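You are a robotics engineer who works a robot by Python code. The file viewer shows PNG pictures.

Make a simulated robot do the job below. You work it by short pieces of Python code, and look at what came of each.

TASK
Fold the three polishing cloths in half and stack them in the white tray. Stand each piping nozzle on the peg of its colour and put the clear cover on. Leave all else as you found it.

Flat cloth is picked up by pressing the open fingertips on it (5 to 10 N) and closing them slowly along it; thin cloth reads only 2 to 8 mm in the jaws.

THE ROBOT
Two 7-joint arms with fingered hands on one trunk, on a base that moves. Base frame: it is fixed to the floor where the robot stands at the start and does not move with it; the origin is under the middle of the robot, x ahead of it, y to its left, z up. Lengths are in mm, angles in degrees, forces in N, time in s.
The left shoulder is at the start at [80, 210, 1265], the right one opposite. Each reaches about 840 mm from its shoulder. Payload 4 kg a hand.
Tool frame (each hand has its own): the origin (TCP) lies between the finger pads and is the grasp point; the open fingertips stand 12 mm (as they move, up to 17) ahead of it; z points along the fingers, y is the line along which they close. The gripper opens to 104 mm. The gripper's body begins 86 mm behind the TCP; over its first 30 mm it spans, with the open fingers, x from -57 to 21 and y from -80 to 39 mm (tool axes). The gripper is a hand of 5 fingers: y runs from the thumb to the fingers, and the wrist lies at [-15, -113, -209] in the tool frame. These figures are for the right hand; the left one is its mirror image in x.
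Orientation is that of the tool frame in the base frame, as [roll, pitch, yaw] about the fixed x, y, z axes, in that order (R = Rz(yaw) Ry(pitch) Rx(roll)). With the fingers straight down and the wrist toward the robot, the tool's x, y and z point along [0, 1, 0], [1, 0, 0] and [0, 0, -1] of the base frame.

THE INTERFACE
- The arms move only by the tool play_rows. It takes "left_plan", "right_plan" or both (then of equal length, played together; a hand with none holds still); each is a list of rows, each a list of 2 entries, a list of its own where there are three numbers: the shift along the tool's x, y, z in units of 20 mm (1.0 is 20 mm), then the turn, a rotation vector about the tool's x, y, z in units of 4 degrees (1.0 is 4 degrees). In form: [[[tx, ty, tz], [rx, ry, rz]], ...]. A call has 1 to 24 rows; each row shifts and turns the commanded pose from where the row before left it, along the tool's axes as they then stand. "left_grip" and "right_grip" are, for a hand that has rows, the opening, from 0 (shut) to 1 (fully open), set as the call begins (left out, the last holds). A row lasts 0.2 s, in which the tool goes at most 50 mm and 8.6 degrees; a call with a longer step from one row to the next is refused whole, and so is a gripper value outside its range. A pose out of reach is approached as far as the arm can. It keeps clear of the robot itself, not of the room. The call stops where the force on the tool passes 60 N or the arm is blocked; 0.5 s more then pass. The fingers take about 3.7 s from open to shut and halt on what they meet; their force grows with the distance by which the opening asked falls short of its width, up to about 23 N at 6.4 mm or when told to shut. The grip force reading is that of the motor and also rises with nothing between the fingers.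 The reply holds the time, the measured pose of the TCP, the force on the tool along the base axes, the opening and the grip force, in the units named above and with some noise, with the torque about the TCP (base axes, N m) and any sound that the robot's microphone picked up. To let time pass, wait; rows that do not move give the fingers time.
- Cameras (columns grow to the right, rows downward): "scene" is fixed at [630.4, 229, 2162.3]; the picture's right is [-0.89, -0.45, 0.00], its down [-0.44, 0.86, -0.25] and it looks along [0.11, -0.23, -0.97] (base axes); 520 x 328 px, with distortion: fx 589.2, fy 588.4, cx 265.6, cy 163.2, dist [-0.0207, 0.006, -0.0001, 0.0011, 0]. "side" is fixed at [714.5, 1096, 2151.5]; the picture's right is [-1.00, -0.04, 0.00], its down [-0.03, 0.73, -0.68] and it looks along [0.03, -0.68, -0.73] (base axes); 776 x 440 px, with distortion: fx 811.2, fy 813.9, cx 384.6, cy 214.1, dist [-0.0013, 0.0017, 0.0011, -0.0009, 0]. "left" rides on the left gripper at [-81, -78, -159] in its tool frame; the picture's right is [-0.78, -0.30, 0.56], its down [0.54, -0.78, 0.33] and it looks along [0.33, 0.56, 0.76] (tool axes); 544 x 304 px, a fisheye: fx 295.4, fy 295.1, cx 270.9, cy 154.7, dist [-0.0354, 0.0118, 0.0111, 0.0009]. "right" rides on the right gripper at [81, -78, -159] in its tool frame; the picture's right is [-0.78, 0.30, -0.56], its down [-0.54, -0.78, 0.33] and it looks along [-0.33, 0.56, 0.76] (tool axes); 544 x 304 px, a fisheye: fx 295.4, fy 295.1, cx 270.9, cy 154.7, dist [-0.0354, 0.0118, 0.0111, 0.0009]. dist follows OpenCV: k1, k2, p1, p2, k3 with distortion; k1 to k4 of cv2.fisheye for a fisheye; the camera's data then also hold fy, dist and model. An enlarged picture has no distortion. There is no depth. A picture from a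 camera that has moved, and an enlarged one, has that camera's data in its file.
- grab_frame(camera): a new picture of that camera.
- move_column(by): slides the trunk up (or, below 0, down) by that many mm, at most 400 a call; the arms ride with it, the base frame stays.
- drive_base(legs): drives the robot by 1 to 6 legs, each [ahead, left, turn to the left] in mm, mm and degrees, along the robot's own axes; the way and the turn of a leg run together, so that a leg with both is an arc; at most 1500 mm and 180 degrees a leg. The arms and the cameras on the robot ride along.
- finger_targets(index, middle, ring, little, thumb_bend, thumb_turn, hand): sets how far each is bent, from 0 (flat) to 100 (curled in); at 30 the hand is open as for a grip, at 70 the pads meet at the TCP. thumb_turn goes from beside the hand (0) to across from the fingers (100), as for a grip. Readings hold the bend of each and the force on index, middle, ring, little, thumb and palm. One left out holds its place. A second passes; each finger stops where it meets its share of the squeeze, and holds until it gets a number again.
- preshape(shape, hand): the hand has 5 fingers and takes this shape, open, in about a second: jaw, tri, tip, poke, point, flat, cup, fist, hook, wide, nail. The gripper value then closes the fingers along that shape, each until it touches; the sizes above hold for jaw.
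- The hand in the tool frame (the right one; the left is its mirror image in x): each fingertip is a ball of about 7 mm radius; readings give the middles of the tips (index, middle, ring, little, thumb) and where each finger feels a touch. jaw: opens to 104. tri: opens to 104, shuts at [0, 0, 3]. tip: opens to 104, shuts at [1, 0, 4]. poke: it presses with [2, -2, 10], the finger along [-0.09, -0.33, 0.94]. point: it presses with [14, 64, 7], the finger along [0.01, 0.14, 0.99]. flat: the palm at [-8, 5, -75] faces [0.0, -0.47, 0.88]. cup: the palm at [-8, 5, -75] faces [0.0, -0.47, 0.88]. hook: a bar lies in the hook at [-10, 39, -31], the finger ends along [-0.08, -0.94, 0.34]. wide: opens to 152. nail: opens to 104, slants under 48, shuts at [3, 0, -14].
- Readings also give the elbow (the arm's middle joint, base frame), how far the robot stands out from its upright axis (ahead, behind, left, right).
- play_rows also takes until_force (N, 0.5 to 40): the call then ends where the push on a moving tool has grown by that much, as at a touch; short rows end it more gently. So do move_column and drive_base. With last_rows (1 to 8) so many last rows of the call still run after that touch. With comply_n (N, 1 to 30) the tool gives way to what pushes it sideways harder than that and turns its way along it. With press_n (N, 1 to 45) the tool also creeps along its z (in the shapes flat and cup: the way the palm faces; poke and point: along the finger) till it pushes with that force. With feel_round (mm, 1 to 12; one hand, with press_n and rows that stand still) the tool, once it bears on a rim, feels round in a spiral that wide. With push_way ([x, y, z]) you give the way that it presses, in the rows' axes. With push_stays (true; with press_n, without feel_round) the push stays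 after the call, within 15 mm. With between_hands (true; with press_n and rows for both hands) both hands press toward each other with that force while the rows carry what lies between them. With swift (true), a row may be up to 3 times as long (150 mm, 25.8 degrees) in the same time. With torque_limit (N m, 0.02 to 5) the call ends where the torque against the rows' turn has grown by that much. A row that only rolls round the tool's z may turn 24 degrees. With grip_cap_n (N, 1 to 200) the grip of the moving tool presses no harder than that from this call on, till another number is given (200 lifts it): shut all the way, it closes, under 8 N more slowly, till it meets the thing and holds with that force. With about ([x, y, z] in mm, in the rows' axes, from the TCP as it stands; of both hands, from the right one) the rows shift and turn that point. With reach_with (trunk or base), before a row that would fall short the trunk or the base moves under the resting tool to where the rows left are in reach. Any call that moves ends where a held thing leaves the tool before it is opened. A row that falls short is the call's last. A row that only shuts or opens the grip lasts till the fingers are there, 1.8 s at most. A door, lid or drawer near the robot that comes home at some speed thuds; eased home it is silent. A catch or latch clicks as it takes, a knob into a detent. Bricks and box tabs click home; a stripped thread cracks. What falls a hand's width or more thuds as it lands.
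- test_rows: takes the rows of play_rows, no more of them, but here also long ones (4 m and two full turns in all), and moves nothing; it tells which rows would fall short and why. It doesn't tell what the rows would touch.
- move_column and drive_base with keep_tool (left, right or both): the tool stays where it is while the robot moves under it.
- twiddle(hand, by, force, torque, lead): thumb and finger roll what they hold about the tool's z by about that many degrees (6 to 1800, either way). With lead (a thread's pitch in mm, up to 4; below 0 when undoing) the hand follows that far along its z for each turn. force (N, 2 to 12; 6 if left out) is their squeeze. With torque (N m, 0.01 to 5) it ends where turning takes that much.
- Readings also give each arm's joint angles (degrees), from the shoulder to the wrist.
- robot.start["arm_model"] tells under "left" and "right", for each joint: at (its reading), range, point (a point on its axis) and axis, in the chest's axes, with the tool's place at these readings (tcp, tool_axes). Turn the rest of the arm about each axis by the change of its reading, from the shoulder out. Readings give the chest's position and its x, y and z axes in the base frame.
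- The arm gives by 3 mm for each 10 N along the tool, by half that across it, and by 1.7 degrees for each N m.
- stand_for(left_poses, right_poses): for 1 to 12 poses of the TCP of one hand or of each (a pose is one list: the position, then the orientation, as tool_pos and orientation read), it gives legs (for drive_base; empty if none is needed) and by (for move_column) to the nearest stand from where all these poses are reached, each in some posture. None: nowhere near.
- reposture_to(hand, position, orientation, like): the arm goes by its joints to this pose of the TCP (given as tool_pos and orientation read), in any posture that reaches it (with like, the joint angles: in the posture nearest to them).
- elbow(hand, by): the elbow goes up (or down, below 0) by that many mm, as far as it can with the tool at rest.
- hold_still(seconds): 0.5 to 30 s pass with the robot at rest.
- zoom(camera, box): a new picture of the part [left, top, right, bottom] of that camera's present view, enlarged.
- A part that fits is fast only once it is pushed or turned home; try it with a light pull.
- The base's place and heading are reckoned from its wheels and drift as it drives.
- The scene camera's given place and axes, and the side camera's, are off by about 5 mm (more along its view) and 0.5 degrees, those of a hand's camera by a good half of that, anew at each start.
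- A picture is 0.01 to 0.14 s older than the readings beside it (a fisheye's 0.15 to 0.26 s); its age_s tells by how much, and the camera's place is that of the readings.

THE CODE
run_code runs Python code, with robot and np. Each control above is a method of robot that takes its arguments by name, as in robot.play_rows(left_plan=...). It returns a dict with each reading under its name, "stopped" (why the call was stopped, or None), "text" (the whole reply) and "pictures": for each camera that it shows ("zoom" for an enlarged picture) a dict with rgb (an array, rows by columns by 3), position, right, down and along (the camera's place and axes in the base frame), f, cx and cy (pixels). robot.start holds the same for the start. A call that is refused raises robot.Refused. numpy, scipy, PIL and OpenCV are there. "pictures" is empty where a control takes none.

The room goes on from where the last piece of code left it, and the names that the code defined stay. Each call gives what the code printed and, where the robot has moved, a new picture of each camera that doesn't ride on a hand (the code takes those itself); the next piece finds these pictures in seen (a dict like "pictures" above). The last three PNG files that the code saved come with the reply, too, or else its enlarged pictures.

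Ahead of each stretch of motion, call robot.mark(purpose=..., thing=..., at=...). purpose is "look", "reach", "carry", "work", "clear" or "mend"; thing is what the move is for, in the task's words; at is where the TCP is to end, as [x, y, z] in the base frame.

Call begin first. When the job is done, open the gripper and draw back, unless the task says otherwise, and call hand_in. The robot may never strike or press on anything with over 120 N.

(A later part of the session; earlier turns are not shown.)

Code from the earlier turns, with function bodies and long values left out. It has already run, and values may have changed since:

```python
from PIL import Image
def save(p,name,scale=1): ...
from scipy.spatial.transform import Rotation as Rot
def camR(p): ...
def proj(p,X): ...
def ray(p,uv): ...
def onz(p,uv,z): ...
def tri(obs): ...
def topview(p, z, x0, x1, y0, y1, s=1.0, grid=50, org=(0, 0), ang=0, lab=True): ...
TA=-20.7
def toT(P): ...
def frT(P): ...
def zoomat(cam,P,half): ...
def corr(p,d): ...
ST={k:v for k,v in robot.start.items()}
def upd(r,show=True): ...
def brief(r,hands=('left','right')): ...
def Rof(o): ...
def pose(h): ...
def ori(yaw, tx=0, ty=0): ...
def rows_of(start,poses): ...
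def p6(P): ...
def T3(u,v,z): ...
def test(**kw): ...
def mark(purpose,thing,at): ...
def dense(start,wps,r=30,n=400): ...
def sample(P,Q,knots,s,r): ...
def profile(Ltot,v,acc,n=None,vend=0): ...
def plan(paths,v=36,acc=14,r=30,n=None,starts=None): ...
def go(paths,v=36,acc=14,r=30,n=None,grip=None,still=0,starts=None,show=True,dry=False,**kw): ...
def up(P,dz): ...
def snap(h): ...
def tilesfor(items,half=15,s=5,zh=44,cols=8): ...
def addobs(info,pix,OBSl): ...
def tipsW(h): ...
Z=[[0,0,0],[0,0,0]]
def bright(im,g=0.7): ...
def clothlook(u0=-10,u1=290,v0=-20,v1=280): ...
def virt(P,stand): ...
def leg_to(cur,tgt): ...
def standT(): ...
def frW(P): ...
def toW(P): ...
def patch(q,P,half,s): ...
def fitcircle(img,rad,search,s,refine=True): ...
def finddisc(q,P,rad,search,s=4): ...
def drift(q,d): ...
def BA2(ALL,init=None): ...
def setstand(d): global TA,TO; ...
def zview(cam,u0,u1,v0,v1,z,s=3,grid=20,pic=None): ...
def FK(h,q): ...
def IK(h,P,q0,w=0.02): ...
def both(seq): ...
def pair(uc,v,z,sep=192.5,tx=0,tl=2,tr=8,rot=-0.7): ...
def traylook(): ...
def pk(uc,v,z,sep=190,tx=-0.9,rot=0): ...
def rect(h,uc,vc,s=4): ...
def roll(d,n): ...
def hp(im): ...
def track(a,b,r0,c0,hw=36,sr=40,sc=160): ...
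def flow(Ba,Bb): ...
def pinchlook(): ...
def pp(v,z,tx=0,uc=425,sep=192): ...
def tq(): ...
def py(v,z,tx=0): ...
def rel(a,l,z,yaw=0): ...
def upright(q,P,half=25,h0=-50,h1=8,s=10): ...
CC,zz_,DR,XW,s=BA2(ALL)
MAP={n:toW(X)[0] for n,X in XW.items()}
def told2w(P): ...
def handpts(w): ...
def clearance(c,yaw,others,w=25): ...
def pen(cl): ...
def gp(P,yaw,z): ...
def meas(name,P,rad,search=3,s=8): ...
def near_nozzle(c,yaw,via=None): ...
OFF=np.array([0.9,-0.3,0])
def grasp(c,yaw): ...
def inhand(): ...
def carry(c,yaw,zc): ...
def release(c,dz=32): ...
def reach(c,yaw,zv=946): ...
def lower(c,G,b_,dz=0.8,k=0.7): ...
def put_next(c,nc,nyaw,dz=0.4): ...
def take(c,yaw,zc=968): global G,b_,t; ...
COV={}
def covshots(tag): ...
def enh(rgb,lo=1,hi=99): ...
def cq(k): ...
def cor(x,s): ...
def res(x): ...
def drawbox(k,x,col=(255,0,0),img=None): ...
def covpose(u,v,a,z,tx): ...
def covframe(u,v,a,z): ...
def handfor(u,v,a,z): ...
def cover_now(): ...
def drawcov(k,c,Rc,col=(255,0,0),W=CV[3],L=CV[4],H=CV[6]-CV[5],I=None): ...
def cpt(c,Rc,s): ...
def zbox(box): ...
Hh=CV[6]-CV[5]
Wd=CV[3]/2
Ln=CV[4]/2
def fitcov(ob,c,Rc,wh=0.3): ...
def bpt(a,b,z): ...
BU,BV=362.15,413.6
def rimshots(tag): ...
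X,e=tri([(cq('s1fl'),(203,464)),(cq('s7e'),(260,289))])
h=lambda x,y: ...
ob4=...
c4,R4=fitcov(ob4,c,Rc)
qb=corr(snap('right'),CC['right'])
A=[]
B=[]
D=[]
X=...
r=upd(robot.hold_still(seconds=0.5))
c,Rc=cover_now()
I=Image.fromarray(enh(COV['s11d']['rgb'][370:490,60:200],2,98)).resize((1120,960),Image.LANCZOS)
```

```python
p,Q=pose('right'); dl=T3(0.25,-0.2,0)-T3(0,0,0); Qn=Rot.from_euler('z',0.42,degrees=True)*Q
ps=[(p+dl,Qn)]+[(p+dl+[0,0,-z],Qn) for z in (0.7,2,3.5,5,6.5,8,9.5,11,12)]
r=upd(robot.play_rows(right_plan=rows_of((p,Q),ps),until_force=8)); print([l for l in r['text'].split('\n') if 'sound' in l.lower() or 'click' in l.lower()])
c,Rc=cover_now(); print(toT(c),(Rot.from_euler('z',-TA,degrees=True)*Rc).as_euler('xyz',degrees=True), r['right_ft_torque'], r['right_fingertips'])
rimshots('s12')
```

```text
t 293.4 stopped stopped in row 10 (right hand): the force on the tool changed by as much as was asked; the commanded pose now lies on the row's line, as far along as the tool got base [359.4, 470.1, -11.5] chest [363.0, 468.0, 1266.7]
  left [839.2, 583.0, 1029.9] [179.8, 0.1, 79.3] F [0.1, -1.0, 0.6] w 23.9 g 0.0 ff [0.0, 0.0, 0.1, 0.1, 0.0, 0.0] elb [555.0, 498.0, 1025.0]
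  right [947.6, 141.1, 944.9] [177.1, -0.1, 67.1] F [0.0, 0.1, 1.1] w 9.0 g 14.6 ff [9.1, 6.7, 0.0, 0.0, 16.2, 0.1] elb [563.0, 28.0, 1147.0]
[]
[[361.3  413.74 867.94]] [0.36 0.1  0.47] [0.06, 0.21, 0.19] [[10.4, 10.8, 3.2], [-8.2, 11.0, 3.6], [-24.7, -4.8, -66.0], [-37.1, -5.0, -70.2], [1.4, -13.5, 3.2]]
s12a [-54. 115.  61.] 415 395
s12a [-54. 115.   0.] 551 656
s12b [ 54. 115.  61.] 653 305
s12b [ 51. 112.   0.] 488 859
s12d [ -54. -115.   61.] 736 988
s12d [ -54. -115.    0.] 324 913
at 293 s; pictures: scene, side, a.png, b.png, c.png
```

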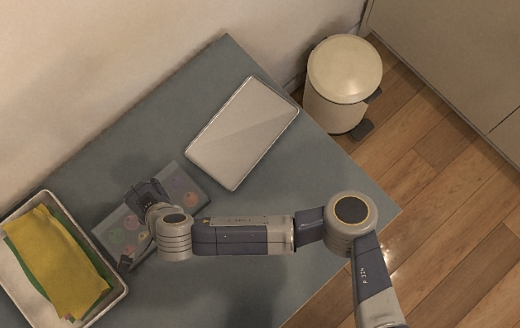

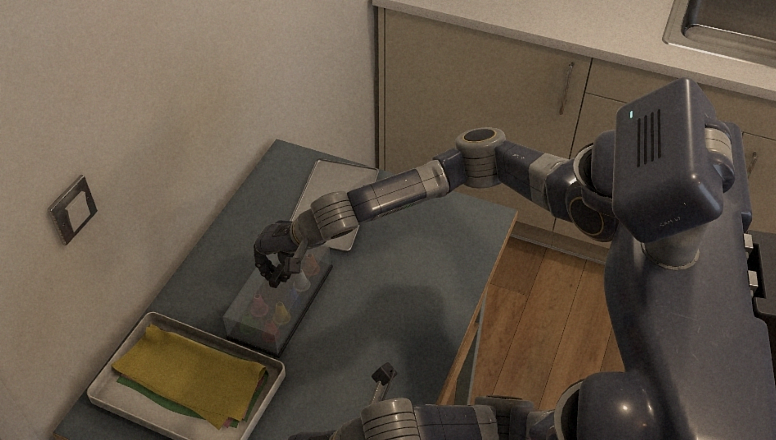

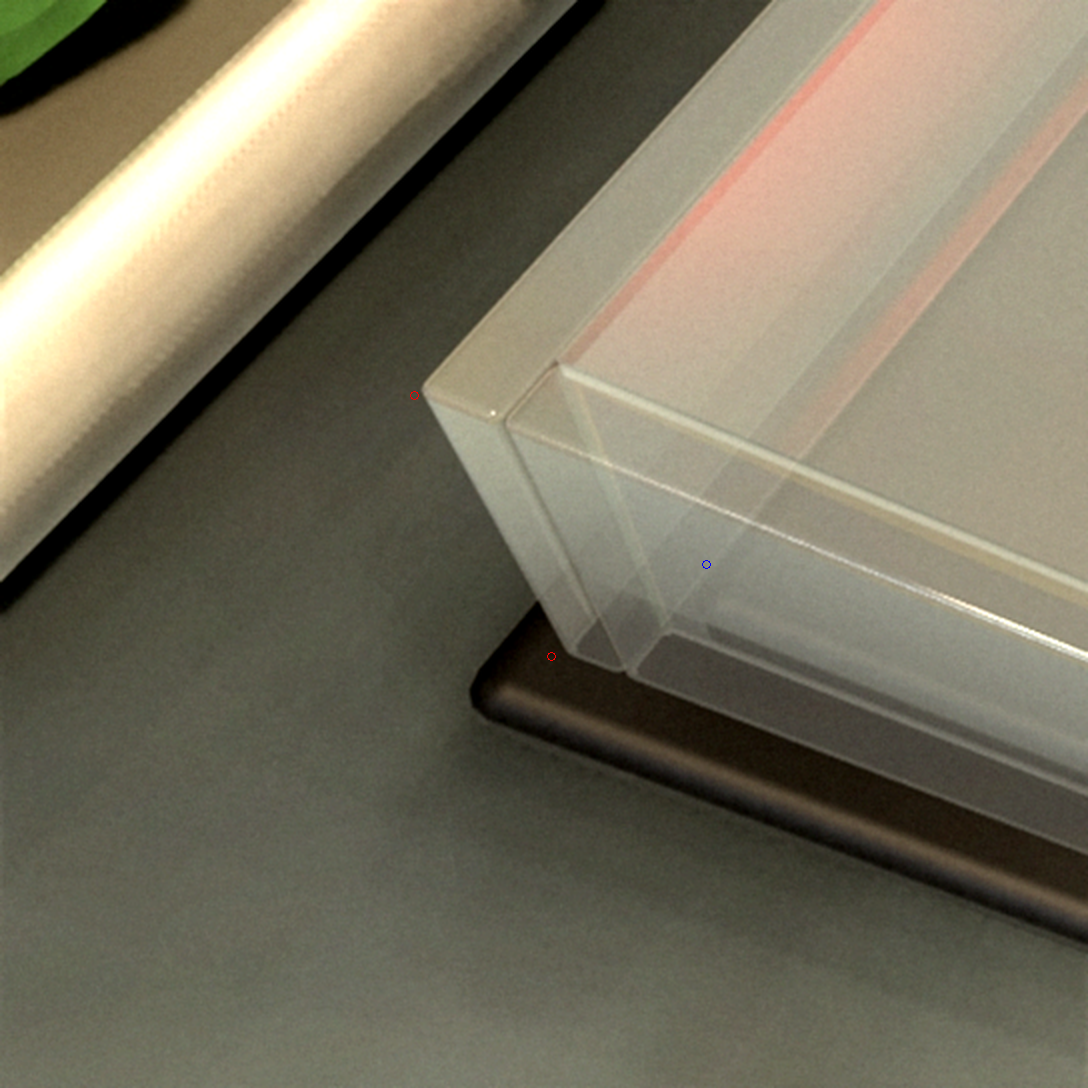

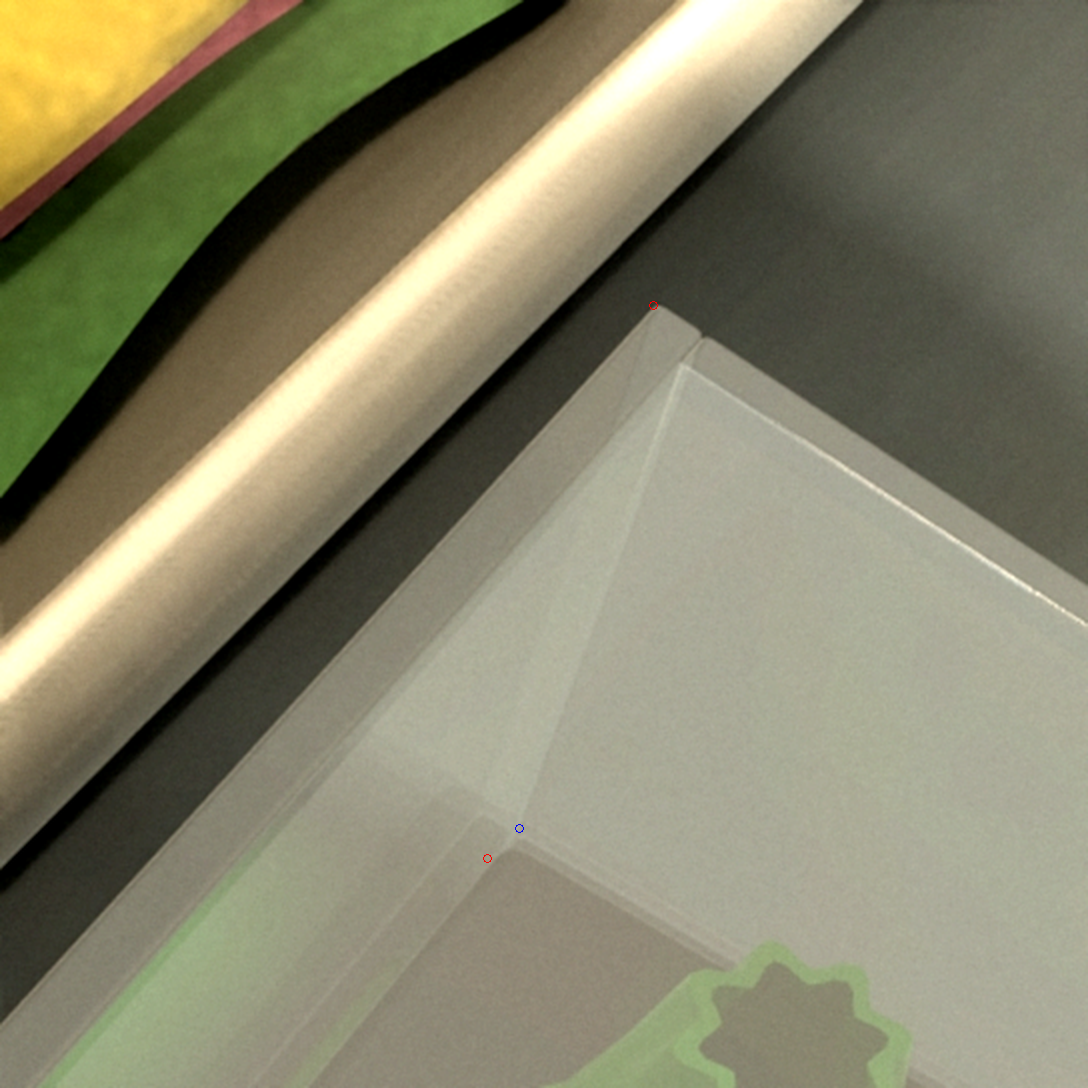

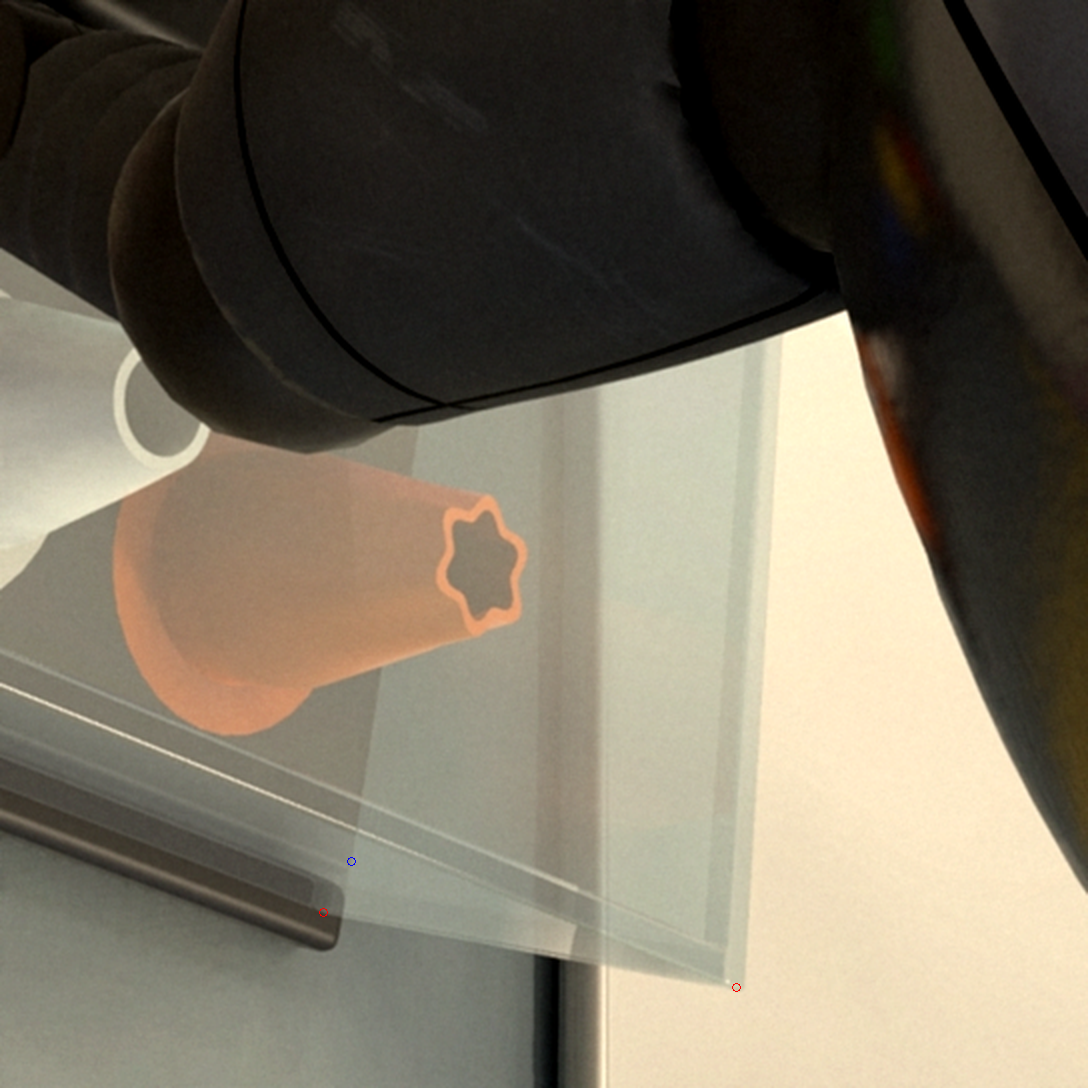

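```python
P=pose('right'); End=(T3(170,300,1040),ori(TA-15,-3))
t=robot.test_rows(right_plan=rows_of(P,[up(P,60),End])); print(t['text'].split('\n')[0])
mark('clear','clear cover',End[0])
r=upd(robot.play_rows(right_plan=[Z],right_grip=0.36),False); print(ST['right_width'],ST['right_finger forces'])
COV['s13']=zoomat('right',T3(BU,BV+20,900),260)
r=go({'right':[up(pose('right'),62),End]},v=38,acc=11,r=34,still=2)
COV['s14']=zoomat('right',T3(BU,BV+20,890),140)
Image.fromarray(np.hstack([enh(COV['s13']['rgb']),enh(COV['s14']['rgb'])])).save('/tmp/a.png')
```

```text
every row is in reach
37.2 [0.1, 0.0, 0.0, 0.1, 0.1, 0.0]
t 298.0 stopped None base [359.4, 470.1, -11.5] chest [362.2, 467.8, 1265.9]
  left [839.2, 582.7, 1030.0] [179.8, 0.1, 79.3] F [-0.4, -0.6, 1.2] w 23.9 g 0.1 ff [0.0, 0.0, 0.1, 0.0, 0.0, 0.0] elb [556.0, 498.0, 1025.0]
  right [726.0, 111.1, 1038.8] [176.8, -0.2, 53.0] F [0.8, 0.5, -1.1] w 37.0 g 0.0 ff [0.0, 0.0, 0.0, 0.0, 0.1, 0.1] elb [414.0, -30.0, 1153.0]
at 298 s; pictures: scene, side, a.png
```

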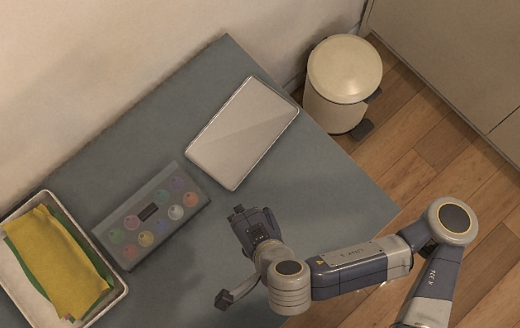

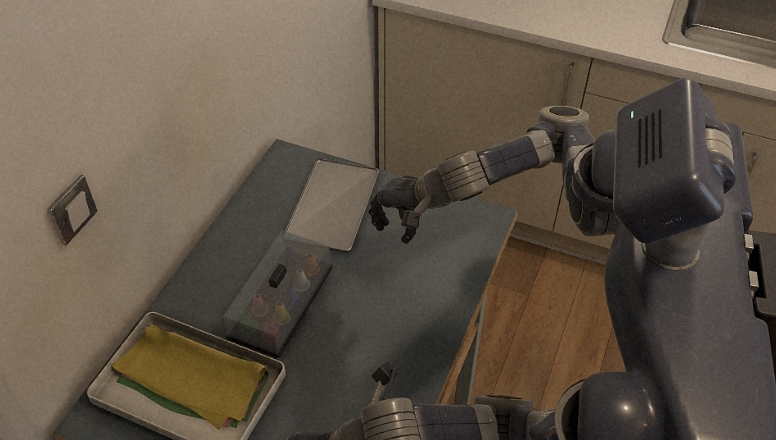

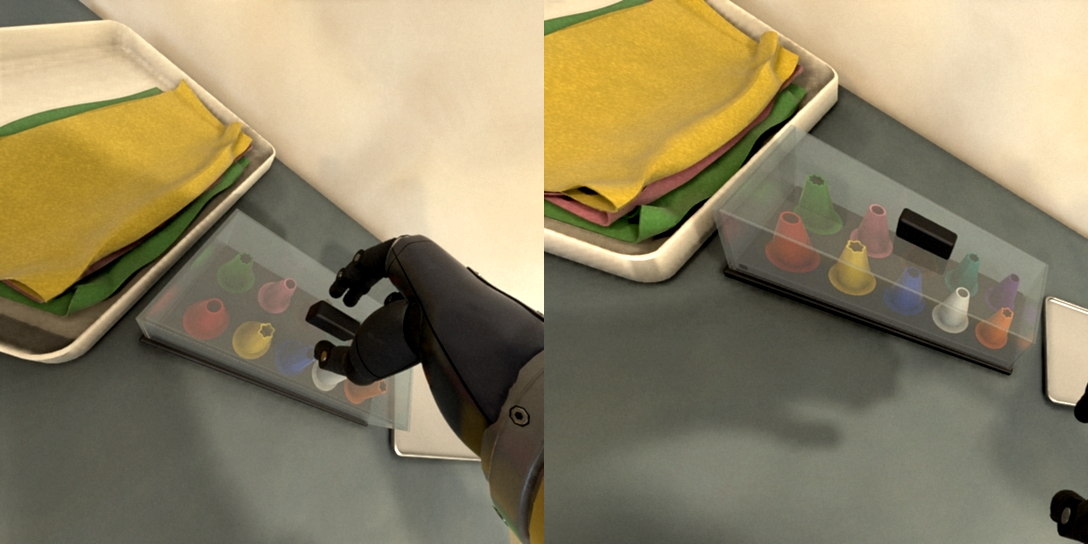

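```python
a=zoomat('right',T3(BU,BV,890),85); save(enh(a['rgb']),'/tmp/a.png',2)
b=zview('side',240,630,530,830,872,s=2.5,grid=50); save(bright(np.array(b)),'/tmp/b.png',1)
pl=snap('left'); pr=zoomat('right',T3(420,650,875),90); 
try:
    pz=zoomat('left',T3(430,680,875),130); im=np.hstack([enh(pr['rgb']),enh(pz['rgb'])])
except Exception as e: print(e); im=enh(pr['rgb'])
save(im,'/tmp/c.png',1.3)
```

```text
at 298 s; pictures: a.png, b.png, c.png
```

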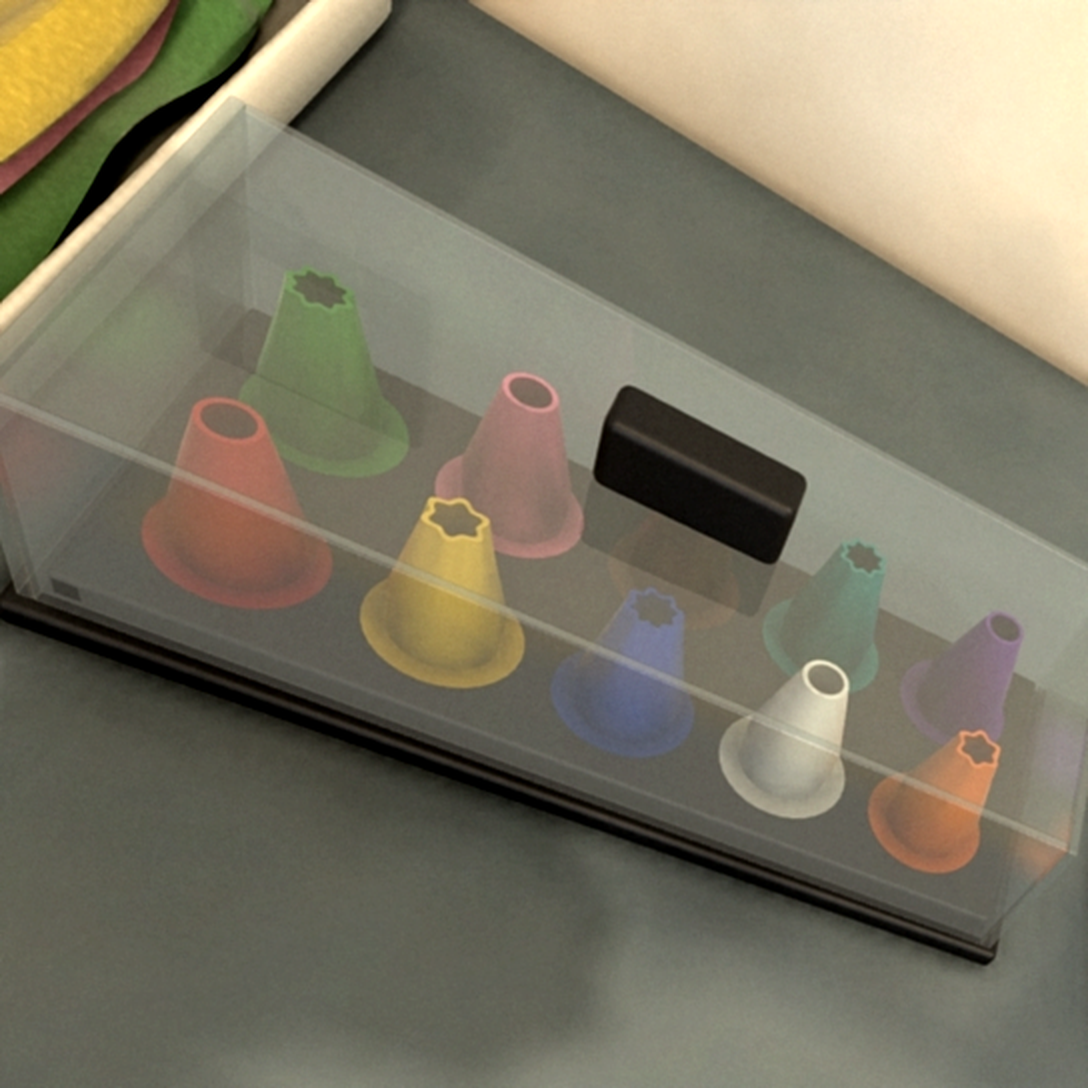

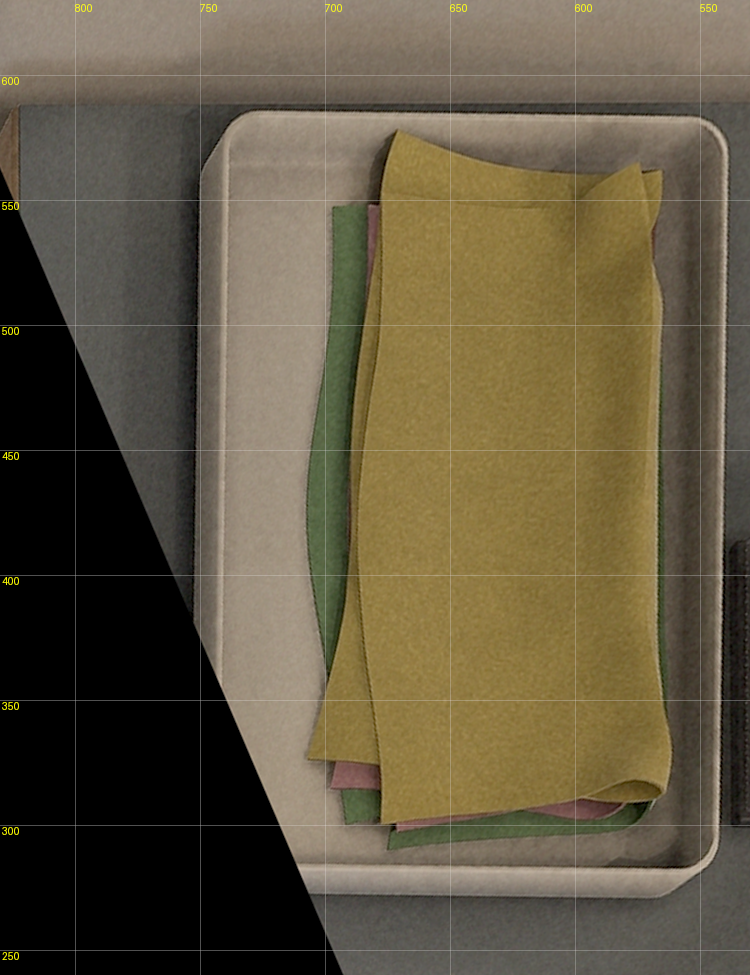

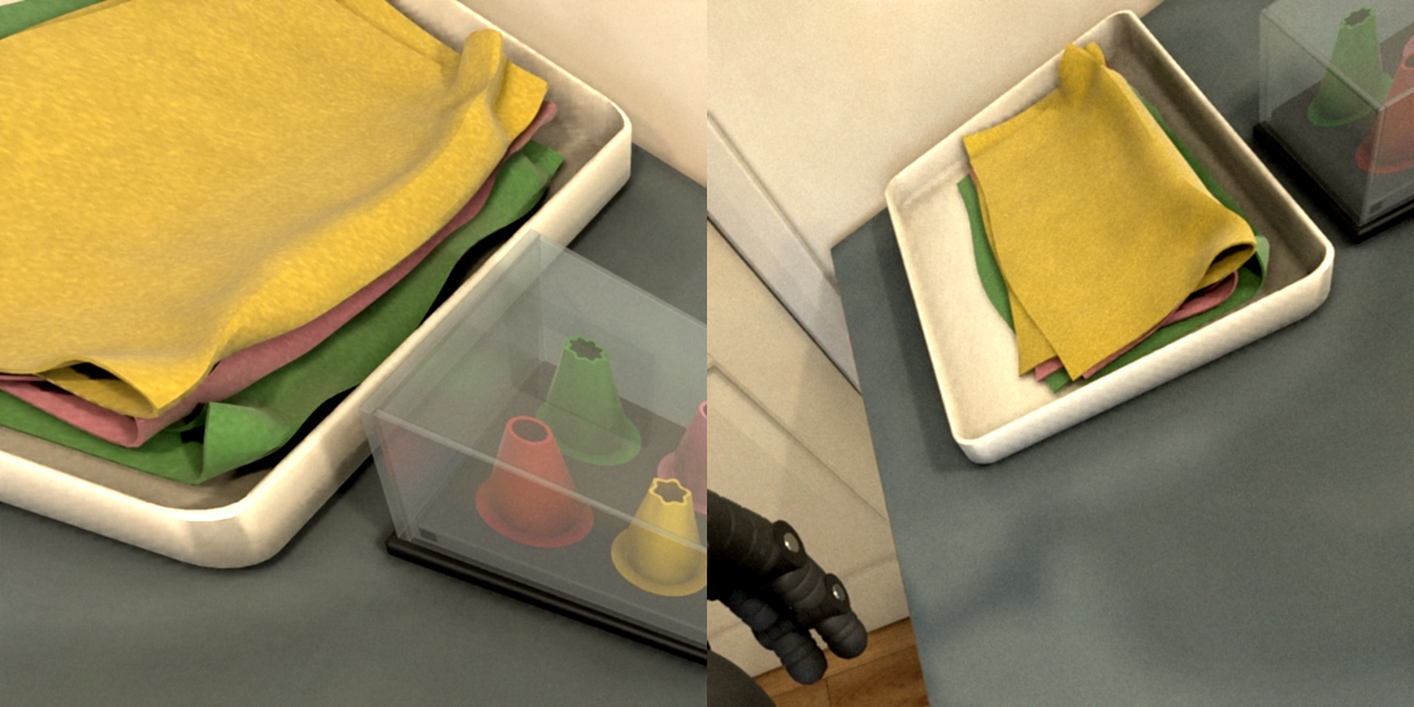

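```python
s0=robot.start['pictures']
for cam,n in [('scene','a'),('side','b')]:
    now=robot.grab_frame(camera=cam)['pictures'][cam]['rgb']
    save(bright(np.vstack([s0[cam]['rgb'],now])),f'/tmp/{n}.png',1.4)
```

```text
at 298 s; pictures: a.png, b.png
```

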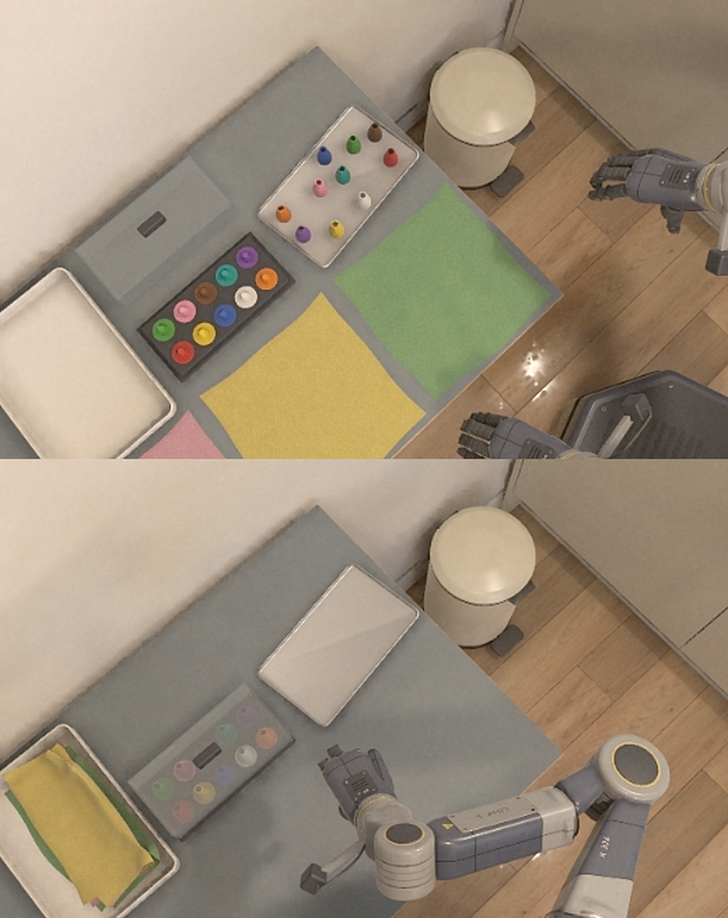

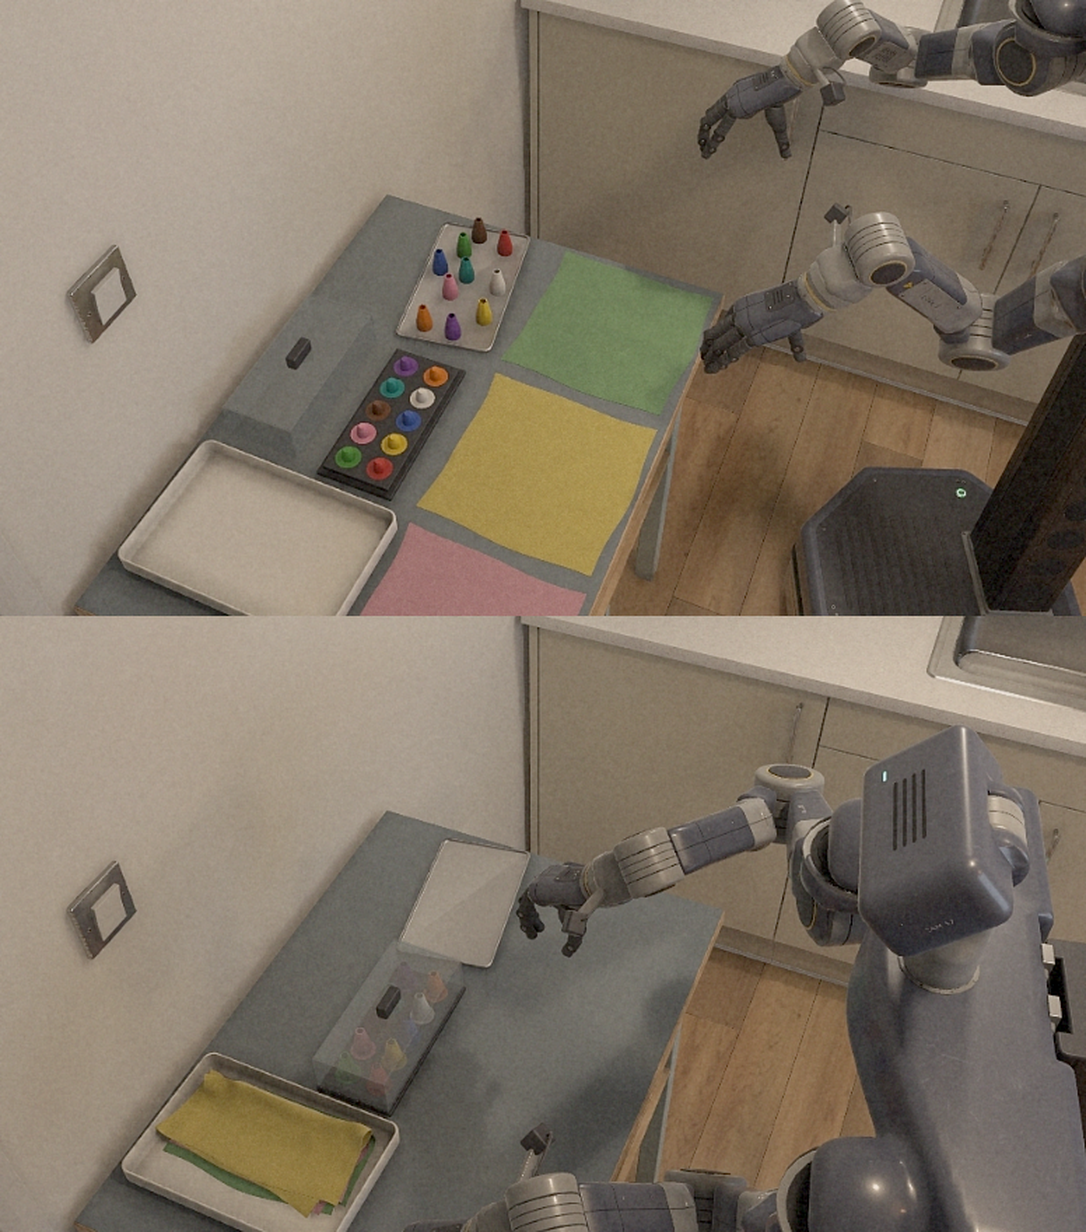

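Request:
hand_in()

```text
Handed in.
```

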